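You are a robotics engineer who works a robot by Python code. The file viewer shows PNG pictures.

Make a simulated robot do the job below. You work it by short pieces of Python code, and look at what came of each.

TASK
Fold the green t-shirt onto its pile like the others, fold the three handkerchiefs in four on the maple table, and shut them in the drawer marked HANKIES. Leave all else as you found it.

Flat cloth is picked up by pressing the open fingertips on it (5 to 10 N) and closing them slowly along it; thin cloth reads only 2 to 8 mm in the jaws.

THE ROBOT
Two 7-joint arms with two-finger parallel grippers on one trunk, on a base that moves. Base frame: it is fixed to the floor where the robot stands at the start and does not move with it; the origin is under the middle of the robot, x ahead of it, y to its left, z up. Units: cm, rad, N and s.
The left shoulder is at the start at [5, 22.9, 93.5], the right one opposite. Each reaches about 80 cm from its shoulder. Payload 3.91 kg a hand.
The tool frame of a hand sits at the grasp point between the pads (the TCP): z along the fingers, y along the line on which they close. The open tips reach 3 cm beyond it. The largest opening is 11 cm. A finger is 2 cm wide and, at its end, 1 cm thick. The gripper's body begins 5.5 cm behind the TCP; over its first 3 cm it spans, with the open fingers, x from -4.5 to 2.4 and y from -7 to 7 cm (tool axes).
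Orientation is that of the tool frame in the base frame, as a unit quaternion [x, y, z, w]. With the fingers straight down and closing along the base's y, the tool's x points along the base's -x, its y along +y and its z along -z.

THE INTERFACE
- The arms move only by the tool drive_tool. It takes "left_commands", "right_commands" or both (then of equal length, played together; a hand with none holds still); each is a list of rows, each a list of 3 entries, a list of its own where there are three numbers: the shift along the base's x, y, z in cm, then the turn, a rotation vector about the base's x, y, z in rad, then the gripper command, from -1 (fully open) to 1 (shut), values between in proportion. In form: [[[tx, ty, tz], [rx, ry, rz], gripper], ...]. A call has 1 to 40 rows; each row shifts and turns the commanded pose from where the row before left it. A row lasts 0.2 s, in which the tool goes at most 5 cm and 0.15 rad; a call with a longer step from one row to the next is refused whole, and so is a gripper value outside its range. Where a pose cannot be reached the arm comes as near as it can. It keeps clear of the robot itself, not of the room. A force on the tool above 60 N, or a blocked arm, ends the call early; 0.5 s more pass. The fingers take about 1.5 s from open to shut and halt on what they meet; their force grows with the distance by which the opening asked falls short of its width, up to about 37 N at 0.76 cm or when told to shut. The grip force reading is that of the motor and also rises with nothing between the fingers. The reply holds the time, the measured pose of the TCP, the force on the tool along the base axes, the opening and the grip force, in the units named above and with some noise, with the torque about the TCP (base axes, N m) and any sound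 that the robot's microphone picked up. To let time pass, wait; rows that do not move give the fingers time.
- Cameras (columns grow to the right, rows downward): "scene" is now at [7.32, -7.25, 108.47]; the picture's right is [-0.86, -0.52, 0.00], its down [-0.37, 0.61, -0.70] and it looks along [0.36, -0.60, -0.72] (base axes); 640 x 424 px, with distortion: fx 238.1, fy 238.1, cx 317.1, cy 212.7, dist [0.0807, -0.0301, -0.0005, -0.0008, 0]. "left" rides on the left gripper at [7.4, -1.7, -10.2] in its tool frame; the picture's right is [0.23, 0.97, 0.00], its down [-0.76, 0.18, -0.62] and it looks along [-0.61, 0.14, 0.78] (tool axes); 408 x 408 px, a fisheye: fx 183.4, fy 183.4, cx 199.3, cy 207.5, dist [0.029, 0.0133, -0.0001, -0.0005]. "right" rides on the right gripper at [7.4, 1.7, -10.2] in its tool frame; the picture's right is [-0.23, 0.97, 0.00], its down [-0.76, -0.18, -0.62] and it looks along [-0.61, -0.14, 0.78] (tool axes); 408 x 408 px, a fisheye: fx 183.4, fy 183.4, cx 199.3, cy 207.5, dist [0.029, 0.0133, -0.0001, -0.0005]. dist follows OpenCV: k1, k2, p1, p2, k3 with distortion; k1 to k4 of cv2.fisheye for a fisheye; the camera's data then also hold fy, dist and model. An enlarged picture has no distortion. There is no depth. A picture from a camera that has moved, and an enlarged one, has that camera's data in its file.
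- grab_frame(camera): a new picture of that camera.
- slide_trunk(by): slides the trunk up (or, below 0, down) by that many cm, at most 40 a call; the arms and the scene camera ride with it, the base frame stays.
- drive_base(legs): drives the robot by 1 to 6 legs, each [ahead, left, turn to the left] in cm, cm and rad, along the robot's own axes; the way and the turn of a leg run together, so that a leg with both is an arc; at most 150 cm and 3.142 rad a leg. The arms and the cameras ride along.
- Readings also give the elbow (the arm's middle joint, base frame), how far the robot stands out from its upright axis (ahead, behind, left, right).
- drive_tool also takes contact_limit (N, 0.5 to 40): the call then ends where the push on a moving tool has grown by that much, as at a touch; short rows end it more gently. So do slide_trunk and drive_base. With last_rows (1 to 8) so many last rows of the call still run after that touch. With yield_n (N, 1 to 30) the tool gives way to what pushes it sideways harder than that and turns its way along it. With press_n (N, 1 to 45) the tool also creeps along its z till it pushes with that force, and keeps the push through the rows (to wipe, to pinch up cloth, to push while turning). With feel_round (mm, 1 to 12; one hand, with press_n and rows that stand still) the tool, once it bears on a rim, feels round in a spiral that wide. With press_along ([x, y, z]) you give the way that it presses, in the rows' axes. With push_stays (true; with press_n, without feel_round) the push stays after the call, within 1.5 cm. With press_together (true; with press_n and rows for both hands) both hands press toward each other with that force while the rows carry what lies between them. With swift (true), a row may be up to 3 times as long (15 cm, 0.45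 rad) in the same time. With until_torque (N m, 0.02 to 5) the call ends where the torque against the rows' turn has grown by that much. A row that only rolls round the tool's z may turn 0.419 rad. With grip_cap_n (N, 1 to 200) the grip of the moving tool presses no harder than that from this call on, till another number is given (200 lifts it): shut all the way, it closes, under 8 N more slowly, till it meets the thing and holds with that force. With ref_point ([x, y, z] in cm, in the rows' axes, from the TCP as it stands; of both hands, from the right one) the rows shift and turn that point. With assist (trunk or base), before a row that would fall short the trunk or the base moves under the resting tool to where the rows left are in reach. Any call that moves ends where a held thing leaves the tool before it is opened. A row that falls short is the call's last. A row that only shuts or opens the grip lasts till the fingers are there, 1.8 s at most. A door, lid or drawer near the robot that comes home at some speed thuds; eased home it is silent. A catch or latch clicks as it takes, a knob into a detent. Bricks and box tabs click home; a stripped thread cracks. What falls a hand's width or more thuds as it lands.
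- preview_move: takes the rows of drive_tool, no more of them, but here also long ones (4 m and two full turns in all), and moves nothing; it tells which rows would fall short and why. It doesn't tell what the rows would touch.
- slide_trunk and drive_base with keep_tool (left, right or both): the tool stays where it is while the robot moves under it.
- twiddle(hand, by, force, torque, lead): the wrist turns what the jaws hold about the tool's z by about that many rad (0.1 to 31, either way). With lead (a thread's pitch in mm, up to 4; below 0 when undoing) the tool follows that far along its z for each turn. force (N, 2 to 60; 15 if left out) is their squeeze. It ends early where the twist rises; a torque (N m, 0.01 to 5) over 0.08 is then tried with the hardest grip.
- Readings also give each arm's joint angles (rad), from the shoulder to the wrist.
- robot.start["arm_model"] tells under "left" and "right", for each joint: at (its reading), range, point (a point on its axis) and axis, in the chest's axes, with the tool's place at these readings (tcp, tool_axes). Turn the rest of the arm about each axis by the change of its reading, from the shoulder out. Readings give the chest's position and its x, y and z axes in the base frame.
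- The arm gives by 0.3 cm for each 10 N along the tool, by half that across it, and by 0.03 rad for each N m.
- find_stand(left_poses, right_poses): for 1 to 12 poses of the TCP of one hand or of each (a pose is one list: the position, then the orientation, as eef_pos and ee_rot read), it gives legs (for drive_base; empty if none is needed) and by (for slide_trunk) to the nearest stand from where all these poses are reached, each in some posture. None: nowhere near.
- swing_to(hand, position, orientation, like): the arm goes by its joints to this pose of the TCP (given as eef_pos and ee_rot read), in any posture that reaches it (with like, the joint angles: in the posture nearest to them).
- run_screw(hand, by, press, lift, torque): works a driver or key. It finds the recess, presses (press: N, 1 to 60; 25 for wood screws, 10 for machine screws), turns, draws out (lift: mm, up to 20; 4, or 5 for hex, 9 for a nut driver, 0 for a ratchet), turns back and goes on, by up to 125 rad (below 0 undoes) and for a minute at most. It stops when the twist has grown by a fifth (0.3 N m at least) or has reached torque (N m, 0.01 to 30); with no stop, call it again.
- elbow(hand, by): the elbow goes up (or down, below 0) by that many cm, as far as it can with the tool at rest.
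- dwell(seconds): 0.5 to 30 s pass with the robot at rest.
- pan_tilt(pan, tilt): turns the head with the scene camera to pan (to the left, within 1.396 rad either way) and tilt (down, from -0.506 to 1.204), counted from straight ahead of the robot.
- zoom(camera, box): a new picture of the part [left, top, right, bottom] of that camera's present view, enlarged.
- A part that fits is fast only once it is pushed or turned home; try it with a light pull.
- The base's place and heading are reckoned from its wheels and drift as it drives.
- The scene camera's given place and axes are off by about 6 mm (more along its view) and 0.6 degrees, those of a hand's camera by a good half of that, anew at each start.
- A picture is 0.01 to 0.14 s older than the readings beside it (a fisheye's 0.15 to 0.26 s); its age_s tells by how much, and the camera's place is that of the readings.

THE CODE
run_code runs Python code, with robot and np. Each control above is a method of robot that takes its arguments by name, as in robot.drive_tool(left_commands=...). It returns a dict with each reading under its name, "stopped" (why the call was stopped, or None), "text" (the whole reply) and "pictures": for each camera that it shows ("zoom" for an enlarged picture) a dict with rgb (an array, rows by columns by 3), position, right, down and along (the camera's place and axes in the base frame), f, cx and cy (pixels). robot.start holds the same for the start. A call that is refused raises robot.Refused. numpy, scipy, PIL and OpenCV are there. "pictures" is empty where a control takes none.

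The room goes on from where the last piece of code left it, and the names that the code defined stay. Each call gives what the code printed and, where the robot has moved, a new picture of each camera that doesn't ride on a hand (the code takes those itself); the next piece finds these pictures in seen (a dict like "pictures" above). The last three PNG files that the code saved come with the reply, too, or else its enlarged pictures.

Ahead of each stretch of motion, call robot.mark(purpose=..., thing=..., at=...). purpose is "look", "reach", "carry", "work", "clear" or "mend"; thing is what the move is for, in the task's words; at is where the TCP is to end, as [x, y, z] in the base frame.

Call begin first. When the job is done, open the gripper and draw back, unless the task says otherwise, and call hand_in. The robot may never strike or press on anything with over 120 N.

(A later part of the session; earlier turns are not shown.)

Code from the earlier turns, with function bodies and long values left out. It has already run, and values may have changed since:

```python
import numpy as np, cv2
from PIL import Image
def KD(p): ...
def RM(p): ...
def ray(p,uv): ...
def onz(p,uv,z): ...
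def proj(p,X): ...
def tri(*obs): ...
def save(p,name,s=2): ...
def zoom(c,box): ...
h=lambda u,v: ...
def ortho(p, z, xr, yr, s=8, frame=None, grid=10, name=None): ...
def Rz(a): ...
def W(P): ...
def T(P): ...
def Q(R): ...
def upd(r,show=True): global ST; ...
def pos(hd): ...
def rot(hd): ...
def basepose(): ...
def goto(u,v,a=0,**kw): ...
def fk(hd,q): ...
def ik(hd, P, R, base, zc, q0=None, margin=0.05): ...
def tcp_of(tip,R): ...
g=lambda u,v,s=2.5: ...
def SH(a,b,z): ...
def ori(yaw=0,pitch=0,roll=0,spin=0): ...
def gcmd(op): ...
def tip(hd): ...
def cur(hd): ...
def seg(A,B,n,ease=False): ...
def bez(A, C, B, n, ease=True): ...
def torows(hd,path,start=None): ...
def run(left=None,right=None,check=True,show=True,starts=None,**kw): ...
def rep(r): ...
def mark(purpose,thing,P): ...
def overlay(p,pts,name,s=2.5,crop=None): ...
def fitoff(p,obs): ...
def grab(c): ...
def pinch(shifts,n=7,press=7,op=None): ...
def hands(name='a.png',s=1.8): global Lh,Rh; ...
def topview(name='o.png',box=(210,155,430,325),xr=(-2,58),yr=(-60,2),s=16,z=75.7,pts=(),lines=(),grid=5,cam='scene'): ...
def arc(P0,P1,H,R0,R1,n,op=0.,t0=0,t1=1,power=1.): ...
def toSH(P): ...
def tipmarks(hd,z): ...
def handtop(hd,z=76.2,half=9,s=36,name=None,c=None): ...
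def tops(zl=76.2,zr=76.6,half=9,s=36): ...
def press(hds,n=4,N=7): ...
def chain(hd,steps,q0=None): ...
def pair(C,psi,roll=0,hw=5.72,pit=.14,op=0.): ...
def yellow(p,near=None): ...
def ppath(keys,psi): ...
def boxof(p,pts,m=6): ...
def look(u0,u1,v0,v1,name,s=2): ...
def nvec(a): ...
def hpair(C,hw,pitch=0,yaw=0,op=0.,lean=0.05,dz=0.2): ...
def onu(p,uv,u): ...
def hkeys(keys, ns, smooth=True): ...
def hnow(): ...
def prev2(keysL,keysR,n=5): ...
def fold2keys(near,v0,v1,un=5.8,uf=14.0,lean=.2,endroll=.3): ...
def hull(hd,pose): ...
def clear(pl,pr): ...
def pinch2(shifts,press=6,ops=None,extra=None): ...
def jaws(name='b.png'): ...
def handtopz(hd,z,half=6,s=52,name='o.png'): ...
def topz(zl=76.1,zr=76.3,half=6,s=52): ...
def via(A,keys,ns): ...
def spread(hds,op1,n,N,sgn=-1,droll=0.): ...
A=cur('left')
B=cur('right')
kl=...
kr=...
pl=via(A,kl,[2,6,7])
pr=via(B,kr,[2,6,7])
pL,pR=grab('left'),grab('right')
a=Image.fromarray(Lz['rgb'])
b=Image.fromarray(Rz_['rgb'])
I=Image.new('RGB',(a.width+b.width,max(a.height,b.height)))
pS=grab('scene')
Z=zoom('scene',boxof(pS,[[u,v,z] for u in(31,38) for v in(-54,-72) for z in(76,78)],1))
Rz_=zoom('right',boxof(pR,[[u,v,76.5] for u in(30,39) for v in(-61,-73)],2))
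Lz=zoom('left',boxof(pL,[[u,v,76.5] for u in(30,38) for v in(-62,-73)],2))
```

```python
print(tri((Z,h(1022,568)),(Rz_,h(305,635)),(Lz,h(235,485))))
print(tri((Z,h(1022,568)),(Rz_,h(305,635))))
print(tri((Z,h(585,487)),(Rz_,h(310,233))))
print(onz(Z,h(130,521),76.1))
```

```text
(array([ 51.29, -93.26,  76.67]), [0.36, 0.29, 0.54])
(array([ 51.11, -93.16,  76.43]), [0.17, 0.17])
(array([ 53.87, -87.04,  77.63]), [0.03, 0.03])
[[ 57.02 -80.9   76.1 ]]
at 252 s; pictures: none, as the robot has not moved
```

```python
mark('reach','red handkerchief',[33.0,-67.4,80])
RRh=ori(0,.05,.05,-np.pi/2); RLh=ori(0,.05,-.05,-np.pi/2)
pr=bez(cur('right'),[[31.5,-68.5,84]],(np.array([33.1,-67.4,78.3]),RRh,3.3),6)
pl=seg(cur('left'),(np.array([29,-50,84]),ori(0,.05,-.12,-np.pi/2),3.3),6)
print(clear(pl,pr))
r=run(right=pr)
a=handtopz('right',76.5,7,55,'o.png')
```

```text
[10.9, 9.3, 7.7, 6.2, 5.5, 5.3]
t=253.9 stop=None | l tip[ 27.02 -50.01  85.76] F=[ 0.33 -0.31 -0.1 ] gap=3.23 gf=0.1 | r tip[ 33.11 -67.38  78.32] F=[0.27 0.42 0.2 ] gap=3.23 gf=0.1 
   >> ['stops so far: 2']
at 254 s; pictures: scene, o.png
```

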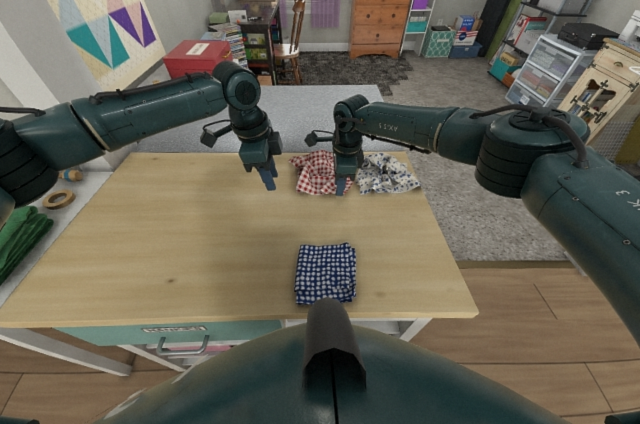

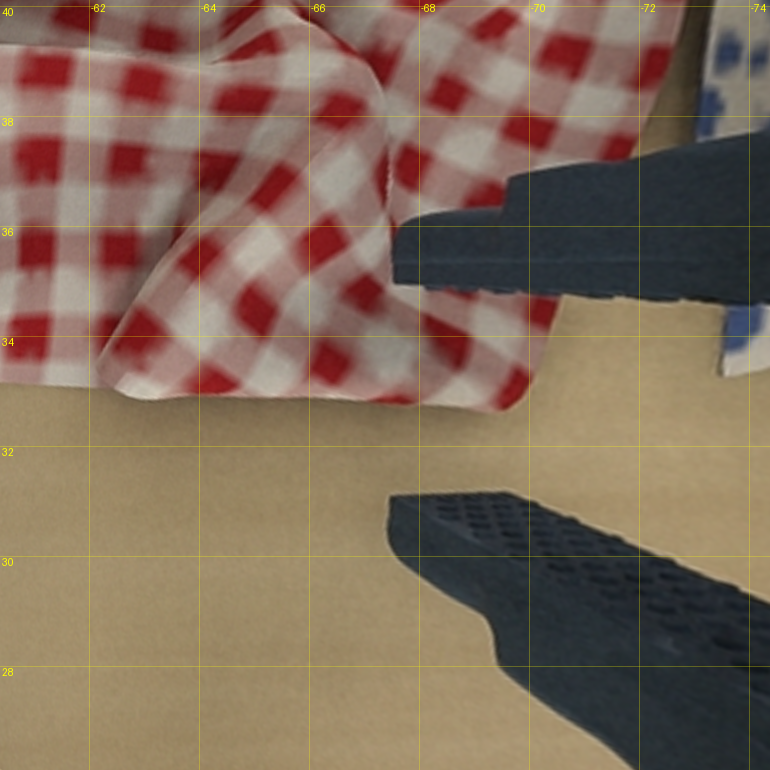

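```python
RRh=ori(0,-.02,.03,-np.pi/2)
run(right=seg(cur('right'),(np.array([33.3,-68.3,76.4]),RRh,3.3),2))
press(['right'],3,7)
mark('work','red handkerchief',[26,-76.5,83])
pinch({'right':[1.5,0,0]},n=6,press=7)
Z=zoom('right',[110,110,270,270]); save(Z,'a.png',1.5)
```

```text
t=254.8 stop=None | l tip[ 27.02 -50.01  85.76] F=[ 0.33 -0.31 -0.3 ] gap=3.23 gf=0.0 | r tip[ 33.36 -68.32  76.4 ] F=[-0.01  0.32  0.1 ] gap=3.23 gf=0.0 
   >> ['stops so far: 2']
t=255.5 stop=None | l tip[ 26.96 -50.02  85.81] F=[ 0.44 -0.05 -0.2 ] gap=3.23 gf=0.1 | r tip[ 33.41 -68.28  76.28] F=[-1.4  -0.83  7.5 ] gap=3.2 gf=0.0 
   >> ['stops so far: 2']
t=257.4 stop=None | l tip[ 26.97 -50.02  85.8 ] F=[ 0.51 -0.24 -0.2 ] gap=3.23 gf=0.0 | r tip[ 34.84 -68.34  76.32] F=[-1.7 -0.3  7. ] gap=0.2 gf=37.4 
   >> ['stops so far: 2']
at 257 s; pictures: scene, a.png
```

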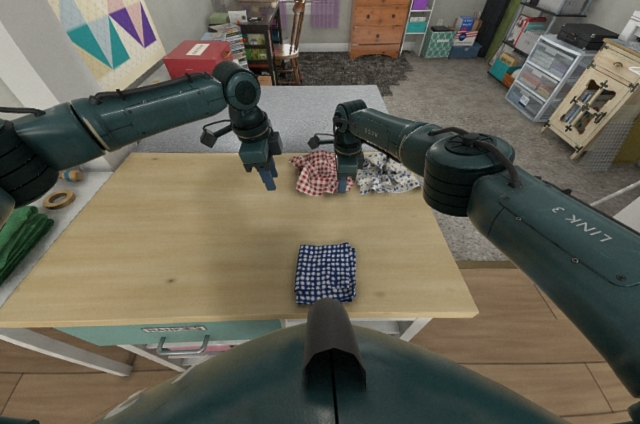

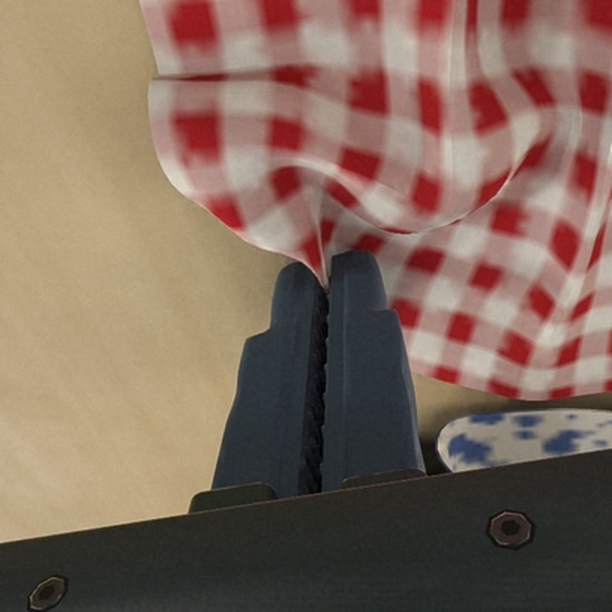

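```python
pr=bez(cur('right'),[[33,-70,81.5]],(np.array([27.5,-77.0,80]),ori(-.15,0,.05,-np.pi/2),0.),8)
pl=seg(cur('left'),(np.array([31,-52.5,82]),ori(-.15,0,-.08,-np.pi/2),3.3),8,True)
print(clear(pl,pr))
r=run(pl,pr)
Z=topview('c.png',box=(270,140,400,230),xr=(20,56),yr=(-82,-46),s=26,z=76.3,grid=2)
a=handtopz('left',76.2,8,50,'o.png')
```

```text
[7.6, 7.1, 7.1, 7.2, 8.2, 9.6, 11.0, 12.1]
t=259.4 stop=None | l tip[ 31.   -52.45  81.99] F=[ 0.38 -0.18 -0.1 ] gap=3.23 gf=0.1 | r tip[ 27.51 -76.98  79.64] F=[0.44 0.27 0.2 ] gap=0.2 gf=37.2 
   >> ['stops so far: 2']
at 260 s; pictures: scene, c.png, o.png
```

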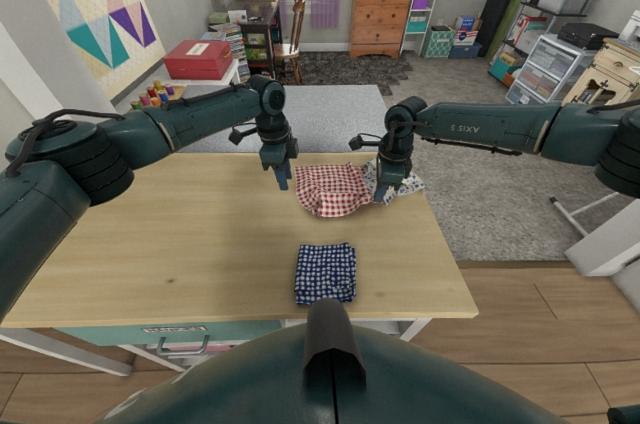

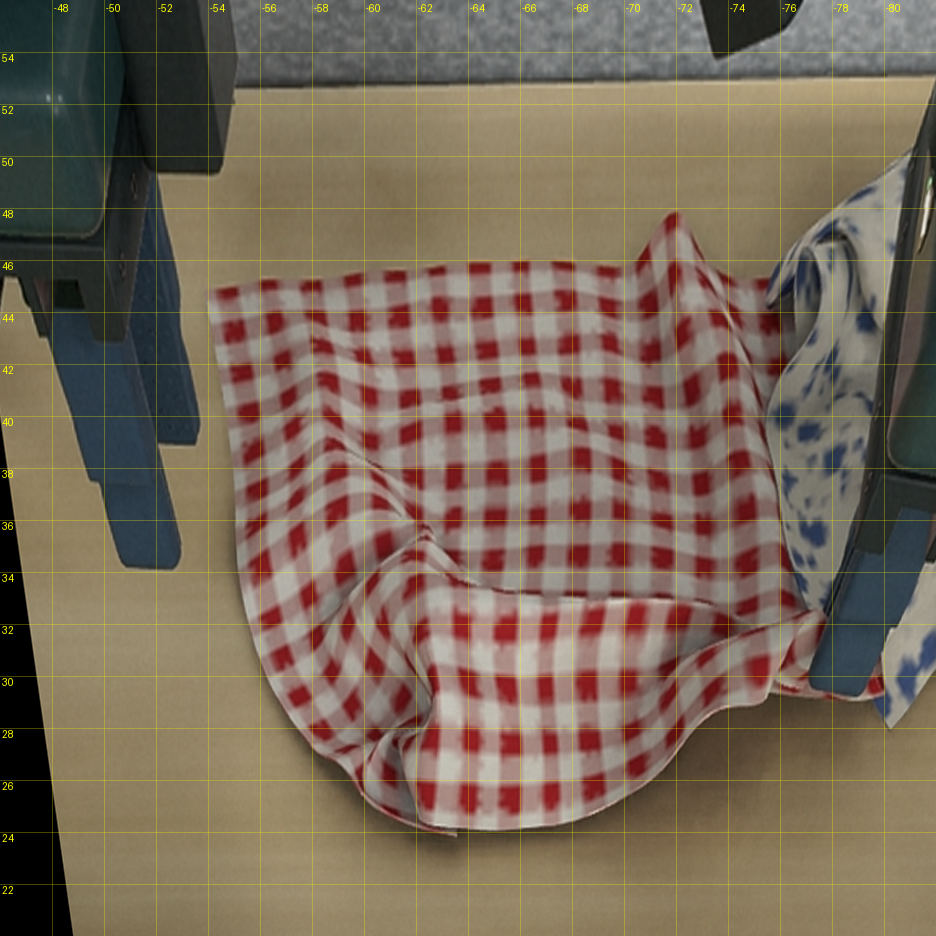

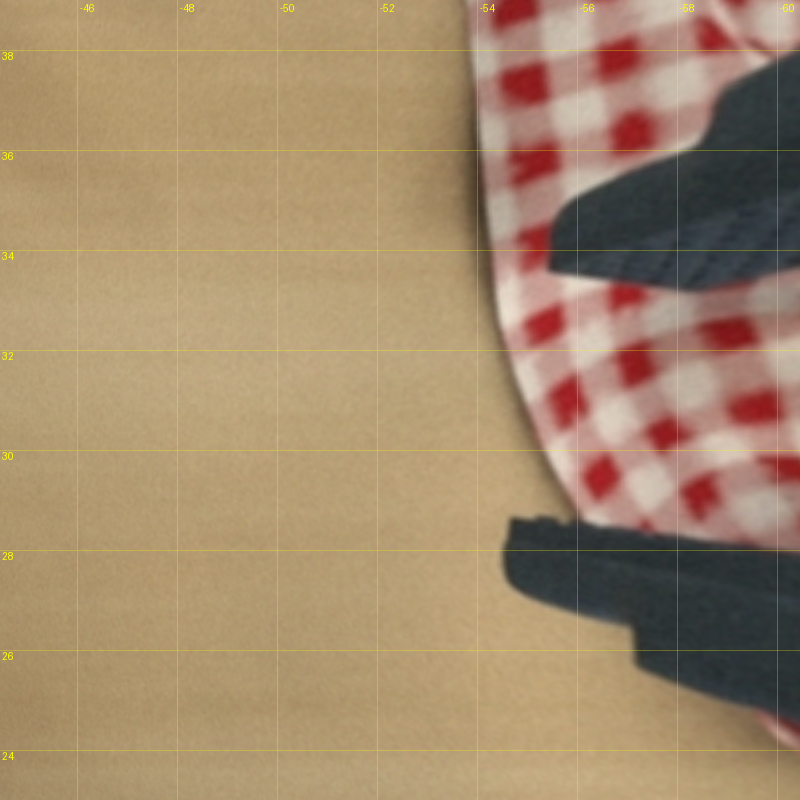

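```python
pS=grab('scene'); pL,pR=grab('left'),grab('right')
Z=zoom('scene',boxof(pS,[[u,v,z] for u in(22,32) for v in(-54,-72) for z in(76,78)],1)); save(Z,'a.png',2)
Lz=zoom('left',boxof(pL,[[u,v,76.5] for u in(21,31) for v in(-55,-68)],2)); Rz_=zoom('right',boxof(pR,[[u,v,76.5] for u in(21,34) for v in(-62,-80)],2))
save(np.hstack([Lz['rgb'],Rz_['rgb']]),'b.png',1.8); hands('c.png')
```

```text
at 260 s; pictures: a.png, b.png, c.png
```

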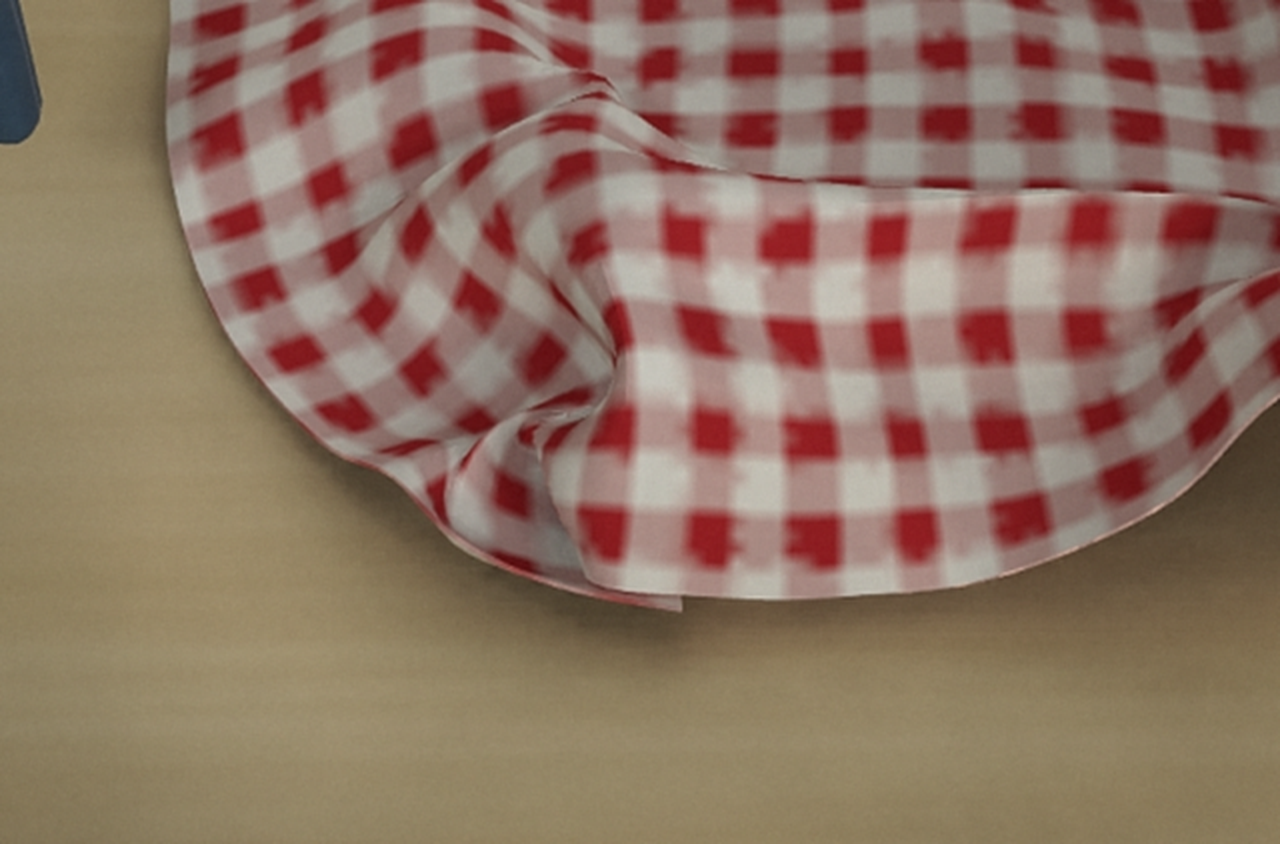

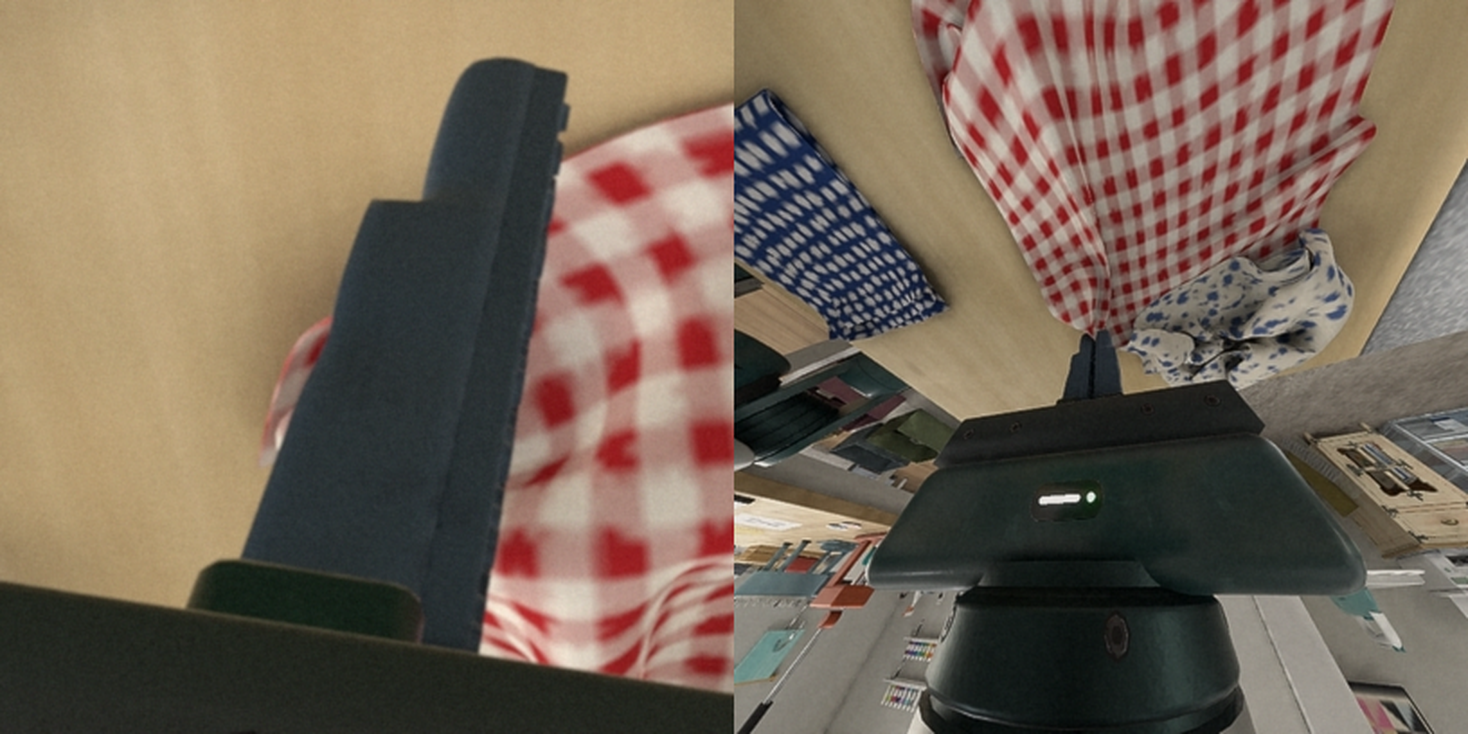

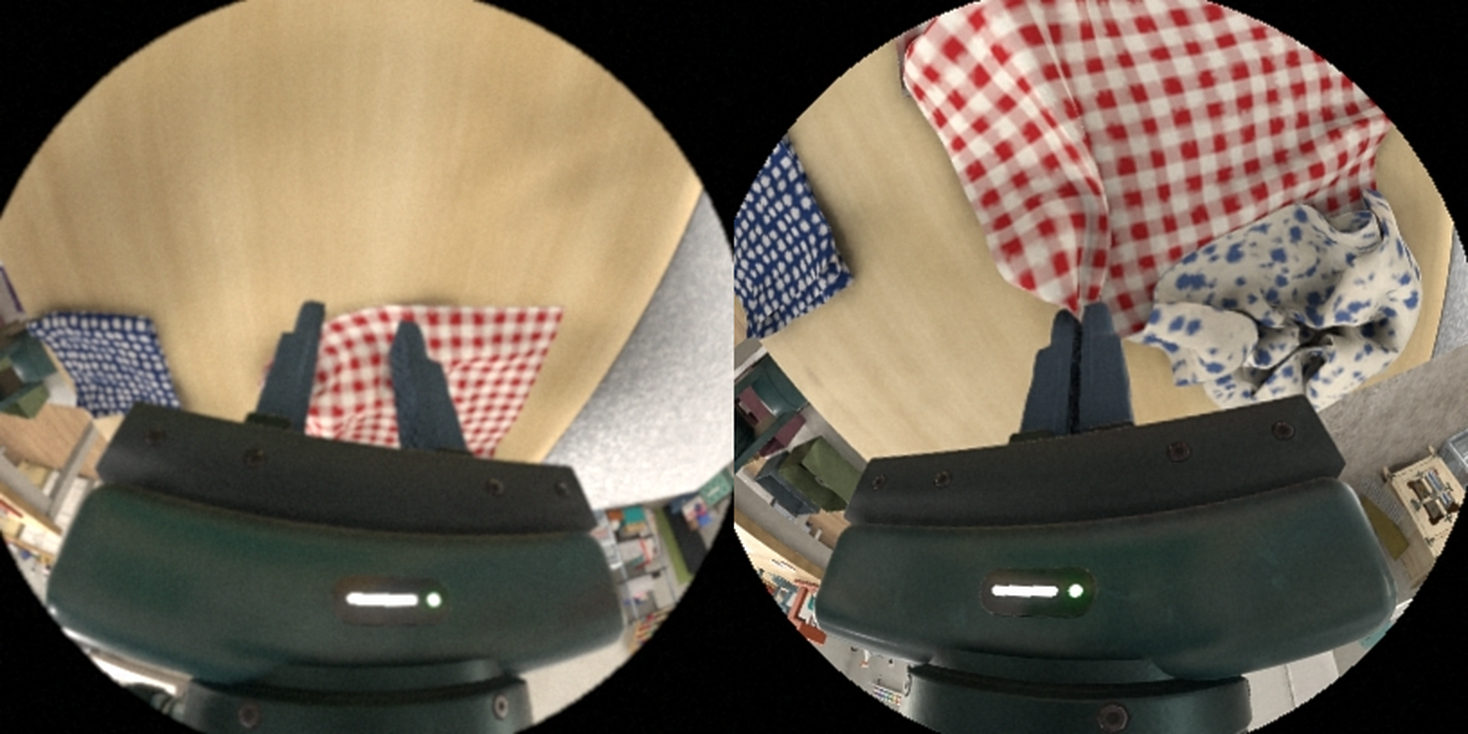

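```python
mark('reach','red handkerchief',[24.5,-59.4,79])
RLh=ori(0,-.05,-.05,-np.pi/2)
pl=bez(cur('left'),[[25.5,-57.5,82]],(np.array([24.5,-59.3,78.2]),RLh,3.3),5)
print(clear(pl,[cur('right')]*5))
r=run(pl)
a=handtopz('left',76.3,7,55,'o.png')
```

```text
[10.5, 8.6, 6.7, 5.7, 5.1]
t=261.0 stop=None | l tip[ 24.54 -59.36  78.18] F=[ 0.48 -0.14 -0.1 ] gap=3.23 gf=0.1 | r tip[ 27.5  -76.95  79.6 ] F=[0.31 0.33 0.3 ] gap=0.2 gf=36.9 
   >> ['stops so far: 2']
at 261 s; pictures: scene, o.png
```

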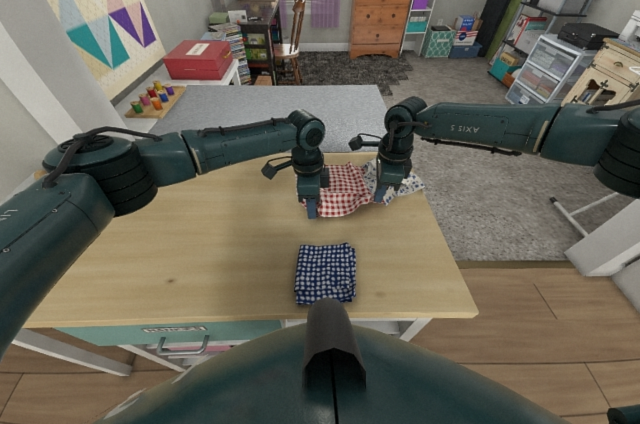

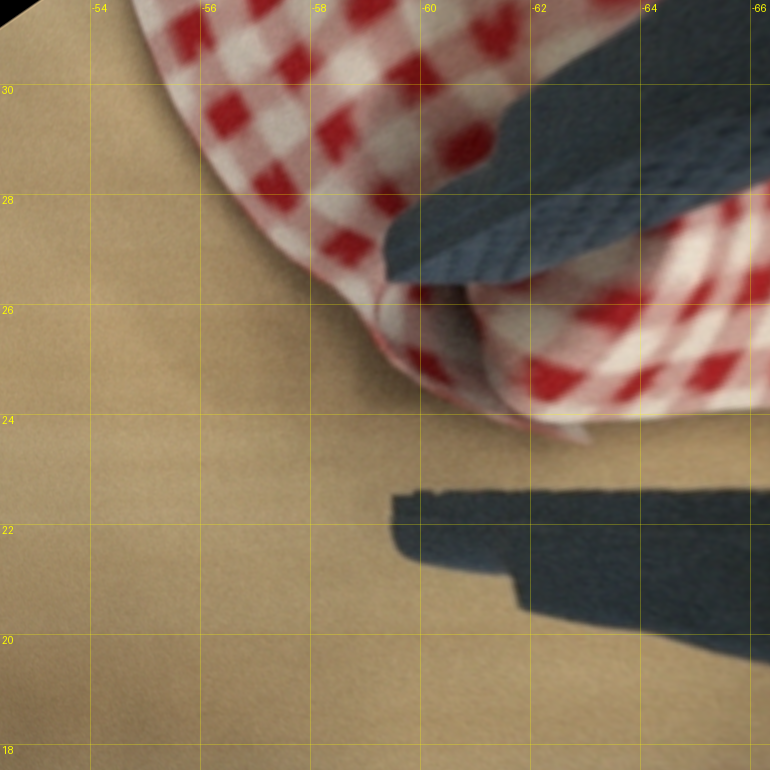

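```python
run(seg(cur('left'),(np.array([24.1,-59.3,76.2]),RLh,3.3),2))
press(['left'],3,5)
mark('work','red handkerchief',[18.5,-80.3,82])
r=run(right=seg(cur('right'),(np.array([18.5,-80.3,78.8]),ori(-.3,0,.05,-np.pi/2),0.),6,True))
Z=topview('c.png',box=(270,140,440,250),xr=(12,52),yr=(-94,-50),s=22,z=76.3,grid=2)
a=handtopz('left',76.3,7,55,'o.png')
```

```text
t=262.0 stop=None | l tip[ 24.09 -59.24  76.22] F=[ 0.29 -0.21 -0.1 ] gap=3.23 gf=0.0 | r tip[ 27.5  -76.96  79.61] F=[0.37 0.45 0.3 ] gap=0.2 gf=37.0 
   >> ['stops so far: 2']
t=262.7 stop=None | l tip[ 24.11 -59.29  76.11] F=[-0.93  0.51  5.6 ] gap=3.2 gf=0.1 | r tip[ 27.47 -76.96  79.64] F=[0.31 0.33 0.3 ] gap=0.2 gf=36.7 
   >> ['stops so far: 2']
t=264.4 stop=None | l tip[ 24.09 -59.49  76.1 ] F=[-0.97 -2.59  5.2 ] gap=3.2 gf=0.0 | r tip[ 18.46 -80.21  78.89] F=[ 1.89  3.56 -0.2 ] gap=0.2 gf=37.0 
   >> ['stops so far: 2']
at 264 s; pictures: scene, c.png, o.png
```

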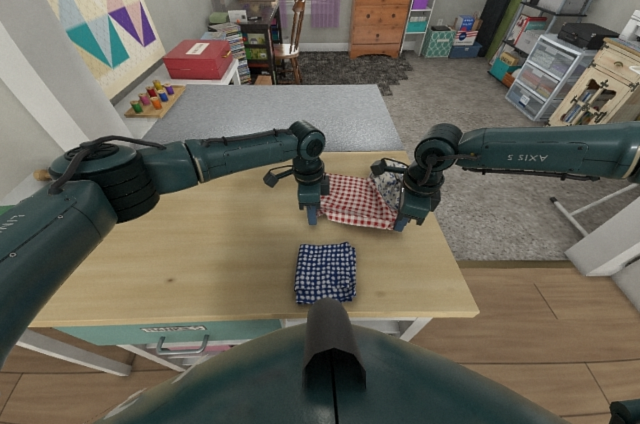

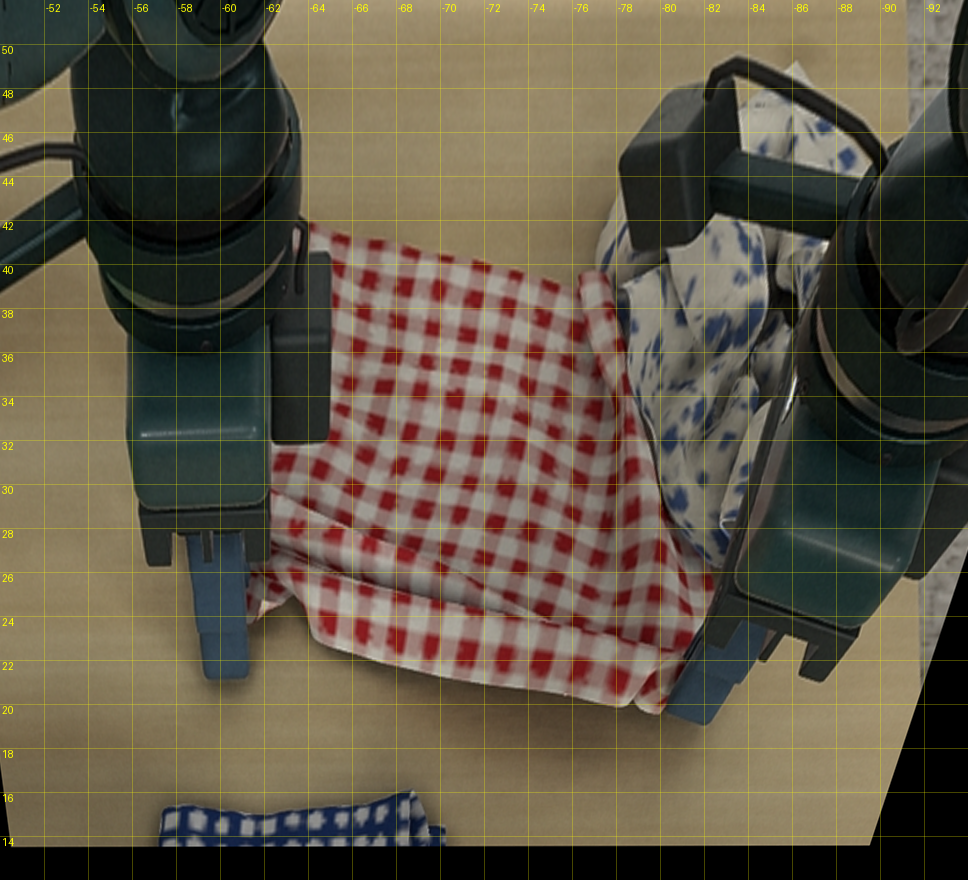

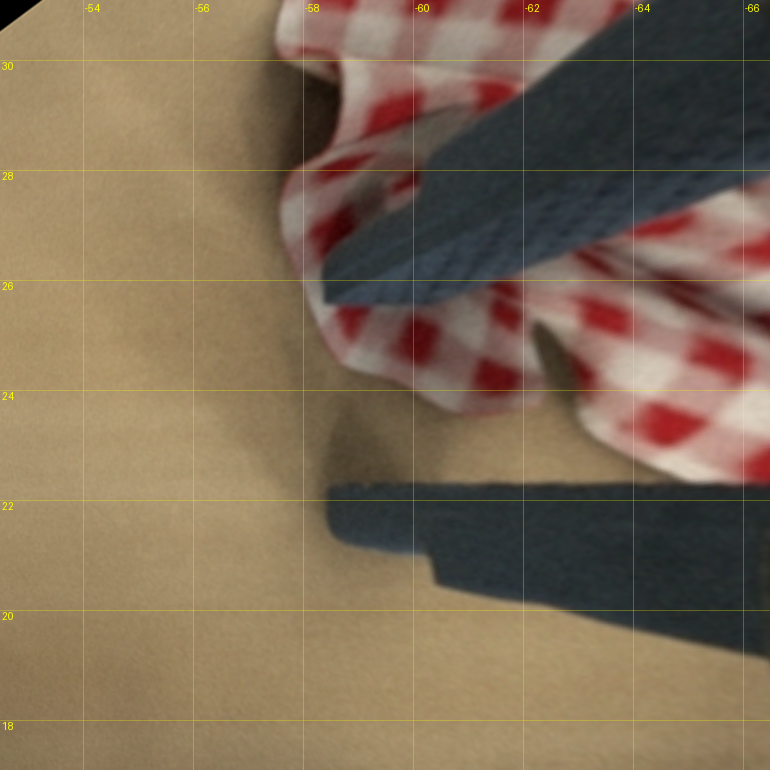

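```python
pS=grab('scene')
Z=zoom('scene',boxof(pS,[[u,v,z] for u in(21,29) for v in(-57,-70) for z in(76,78)],1)); save(Z,'a.png',1.6)
Lz=zoom('left',[150,130,250,230]); save(Lz,'b.png',2)
```

```text
at 264 s; pictures: a.png, b.png
```

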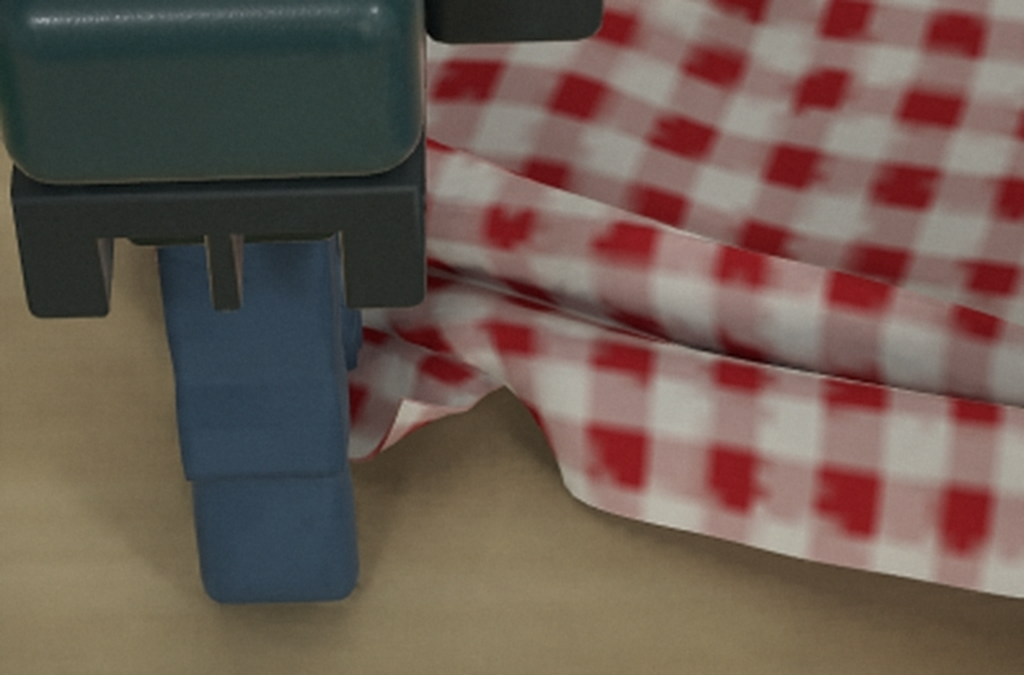

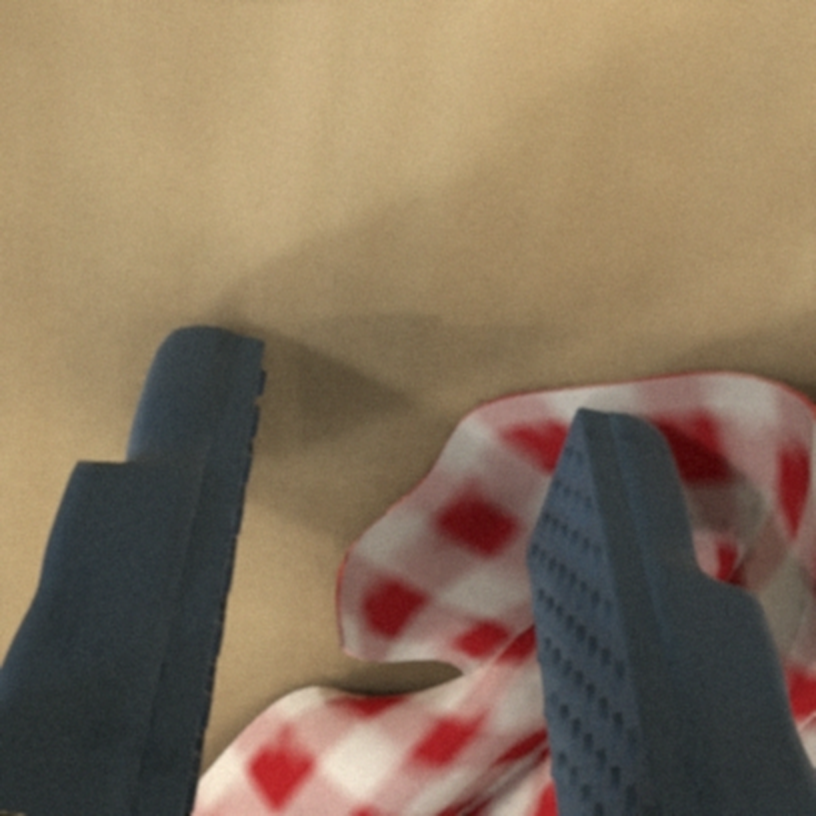

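```python
mark('reach','red handkerchief',[23.5,-60.7,79])
A=cur('left');B=cur('right')
pl=via(A,[(np.array([24.0,-59.8,77.6]),RLh,3.3),(np.array([23.5,-60.6,77.3]),RLh,3.3)],[2,2])
pr=seg(B,(B[0]+[.2,.6,0],B[1],0.),4)
r=run(pl,pr)
a=handtopz('left',76.3,6,60,'o.png')
```

```text
t=265.6 stop=None | l tip[ 23.47 -60.39  77.01] F=[ 0.39 -0.5  -0.4 ] gap=3.23 gf=0.1 | r tip[ 18.74 -79.75  78.78] F=[0.18 0.38 0.1 ] gap=0.2 gf=37.2 
   >> ['stops so far: 2']
at 266 s; pictures: scene, o.png
```

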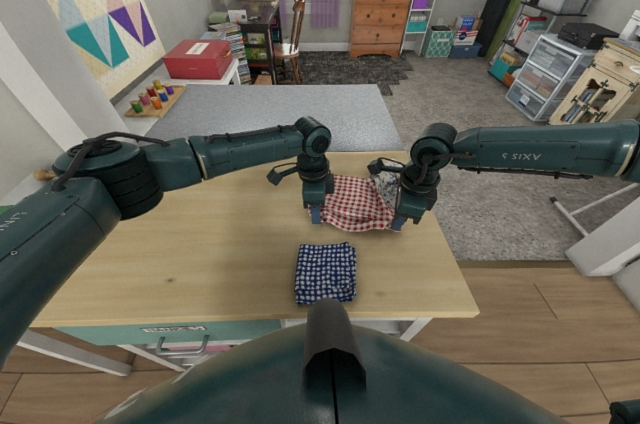

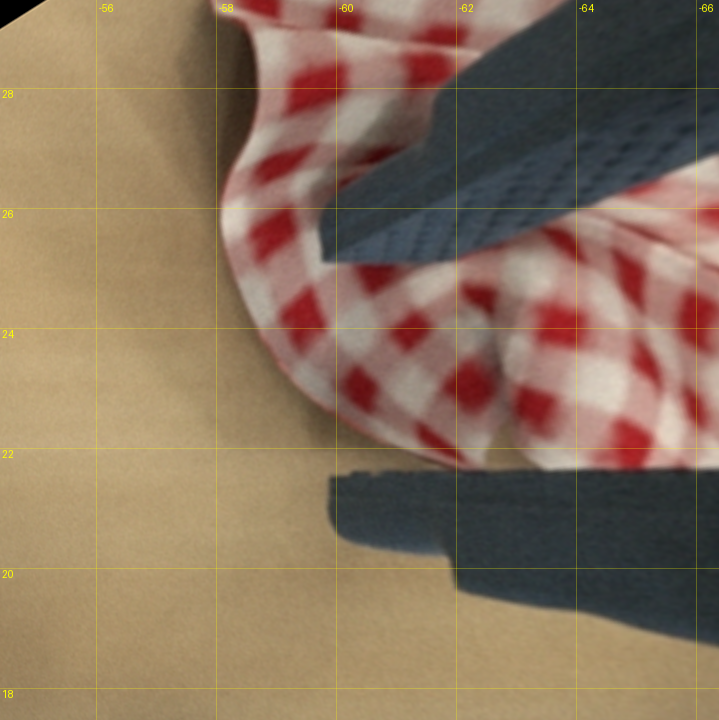

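```python
A=cur('left')
RLh=ori(0,-.03,-.03,-np.pi/2)
run(via(A,[(np.array([22.1,-60.8,77.1]),RLh,3.3),(np.array([21.9,-60.9,76.2]),RLh,3.3)],[2,2]))
press(['left'],3,7)
a=handtopz('left',76.2,6,60,'o.png')
mark('work','red handkerchief',[23.4,-60.9,79])
pinch({'left':[1.5,0,0]},n=6,press=7)
jaws()
```

```text
t=266.7 stop=None | l tip[ 21.91 -60.9   76.25] F=[ 0.61 -0.2  -0.3 ] gap=3.23 gf=0.0 | r tip[ 18.74 -79.76  78.78] F=[0.05 0.44 0.1 ] gap=0.2 gf=36.6 
   >> ['stops so far: 2']
t=267.5 stop=None | l tip[ 21.97 -60.89  76.04] F=[-1.22  0.72  7.8 ] gap=3.2 gf=0.1 | r tip[ 18.71 -79.76  78.81] F=[0.09 0.35 0.  ] gap=0.2 gf=37.1 
   >> ['stops so far: 2']
t=269.3 stop=None | l tip[ 23.36 -60.99  76.  ] F=[-0.81  0.77  6.  ] gap=0.17 gf=37.1 | r tip[ 18.7  -79.77  78.82] F=[ 0.09  0.35 -0.1 ] gap=0.2 gf=36.8 
   >> ['stops so far: 2']
at 269 s; pictures: scene, o.png, b.png
```

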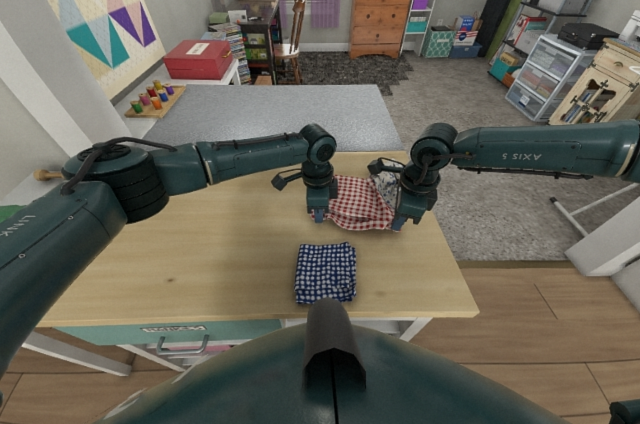

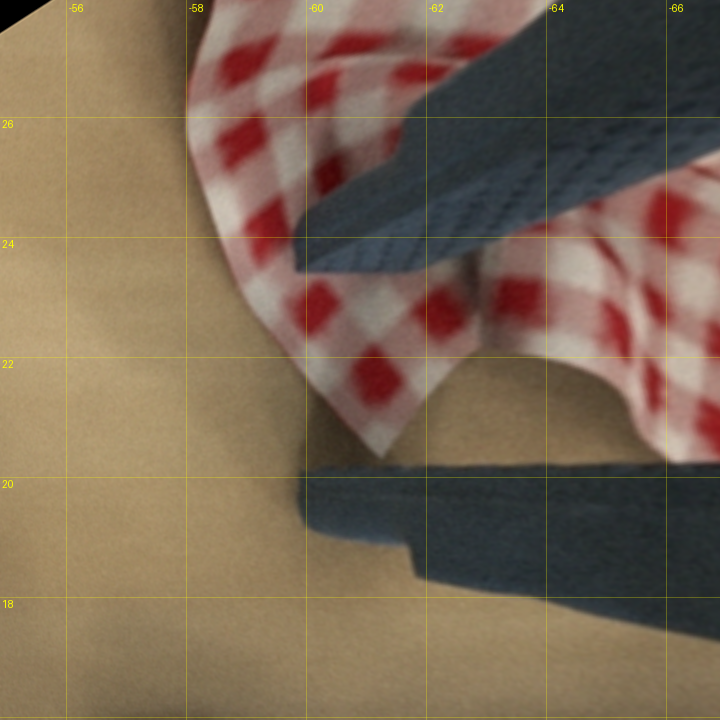

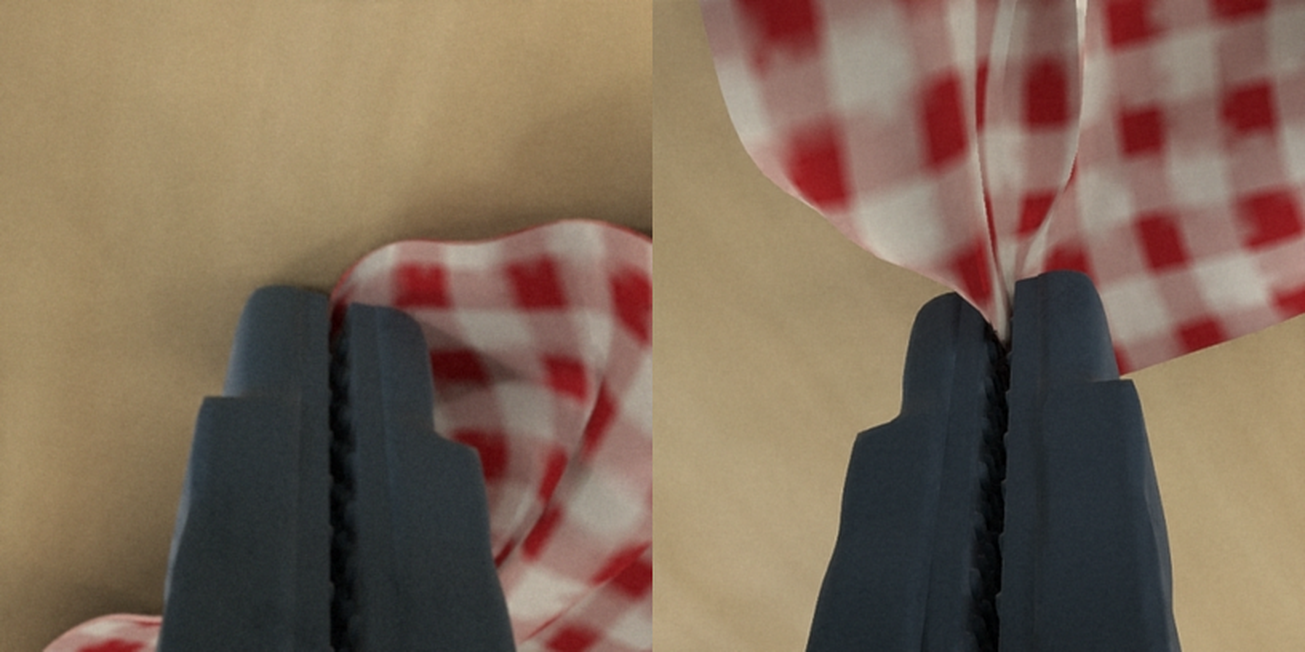

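```python
k0=hnow(); print(k0)
keys=[k0,([22,-67,81],10.0,0,-.15),([22,-60,89],10.2,0,-.03),([23,-57,104],10.25,0,0)]
pl,pr=hkeys(keys,[2,4,5])
pl[0]=(pl[0][0],seg(cur('left'),pl[1],2)[0][1],0.); pr[0]=(pr[0][0],seg(cur('right'),pr[1],2)[0][1],0.)
print(clear(pl,pr))
mark('carry','red handkerchief',[23,-57,107])
r=run(pl,pr)
hands('a.png')
```

```text
(array([ 21.03, -70.38,  77.31]), np.float64(9.675584461030441), -0.02388858685228447, -0.24342722545470705)
[6.7, 7.2, 7.3, 7.4, 7.5, 7.6, 7.6, 7.7, 7.7, 7.7, 7.7]
t=272.1 stop=None | l tip[ 23.04 -46.66 103.66] F=[ 0.23 -0.34 -0.5 ] gap=0.17 gf=37.1 | r tip[ 23.04 -67.24 104.17] F=[-0.14  0.38 -0.2 ] gap=0.2 gf=37.4 
   >> ['stops so far: 2']
at 272 s; pictures: scene, a.png
```

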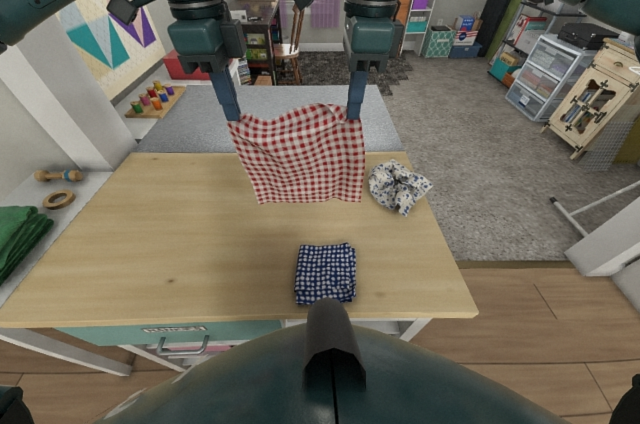

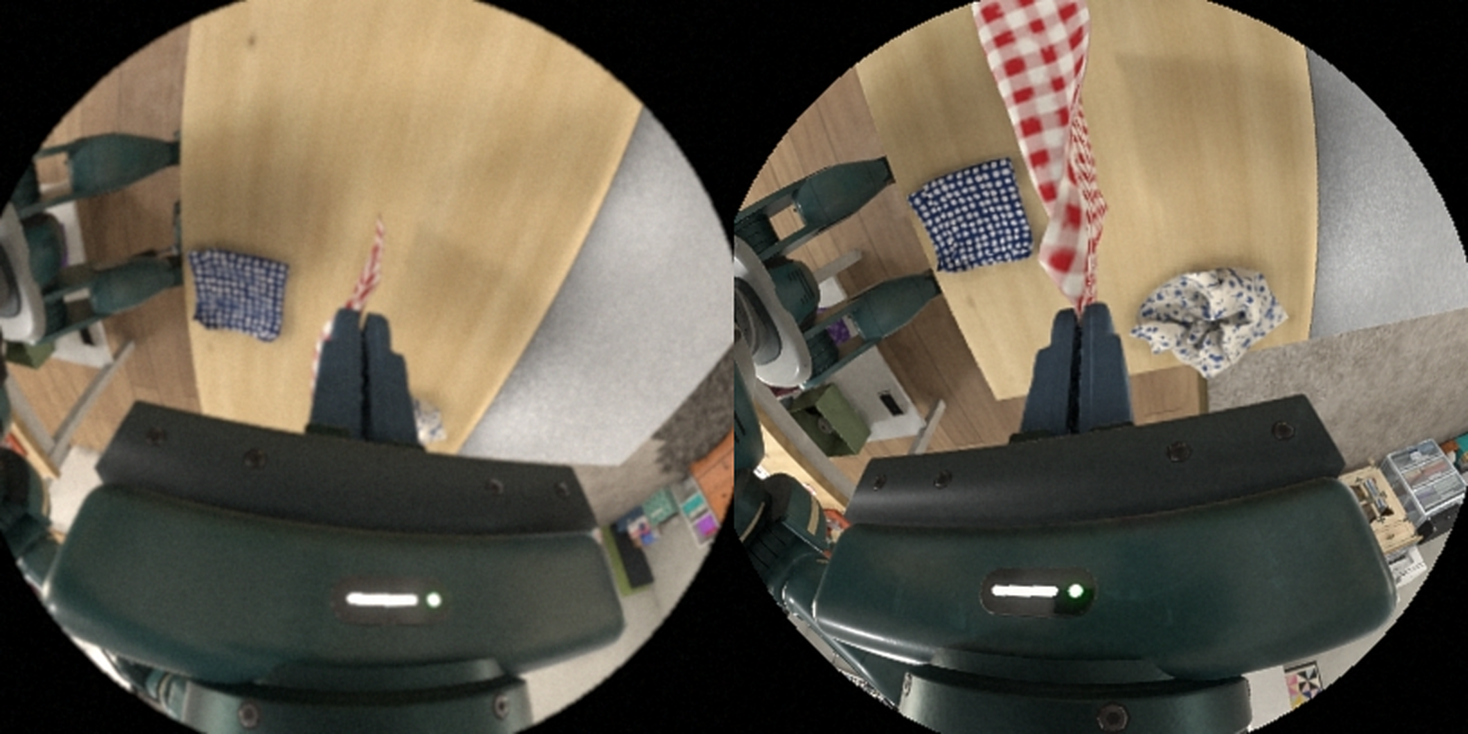

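```python
Z=zoom('scene',[215,95,385,215]); save(Z,'a.png',2)
p=seen['scene']
for uv in [(258,204),(362,203)]:
    print(onu(p,uv,23.3))
look(20,52,-96,-72,'c.png',1.6)
```

```text
[[ 23.3  -47.15  81.9 ]]
[[ 23.3  -72.27  82.3 ]]
at 275 s; pictures: a.png, c.png
```

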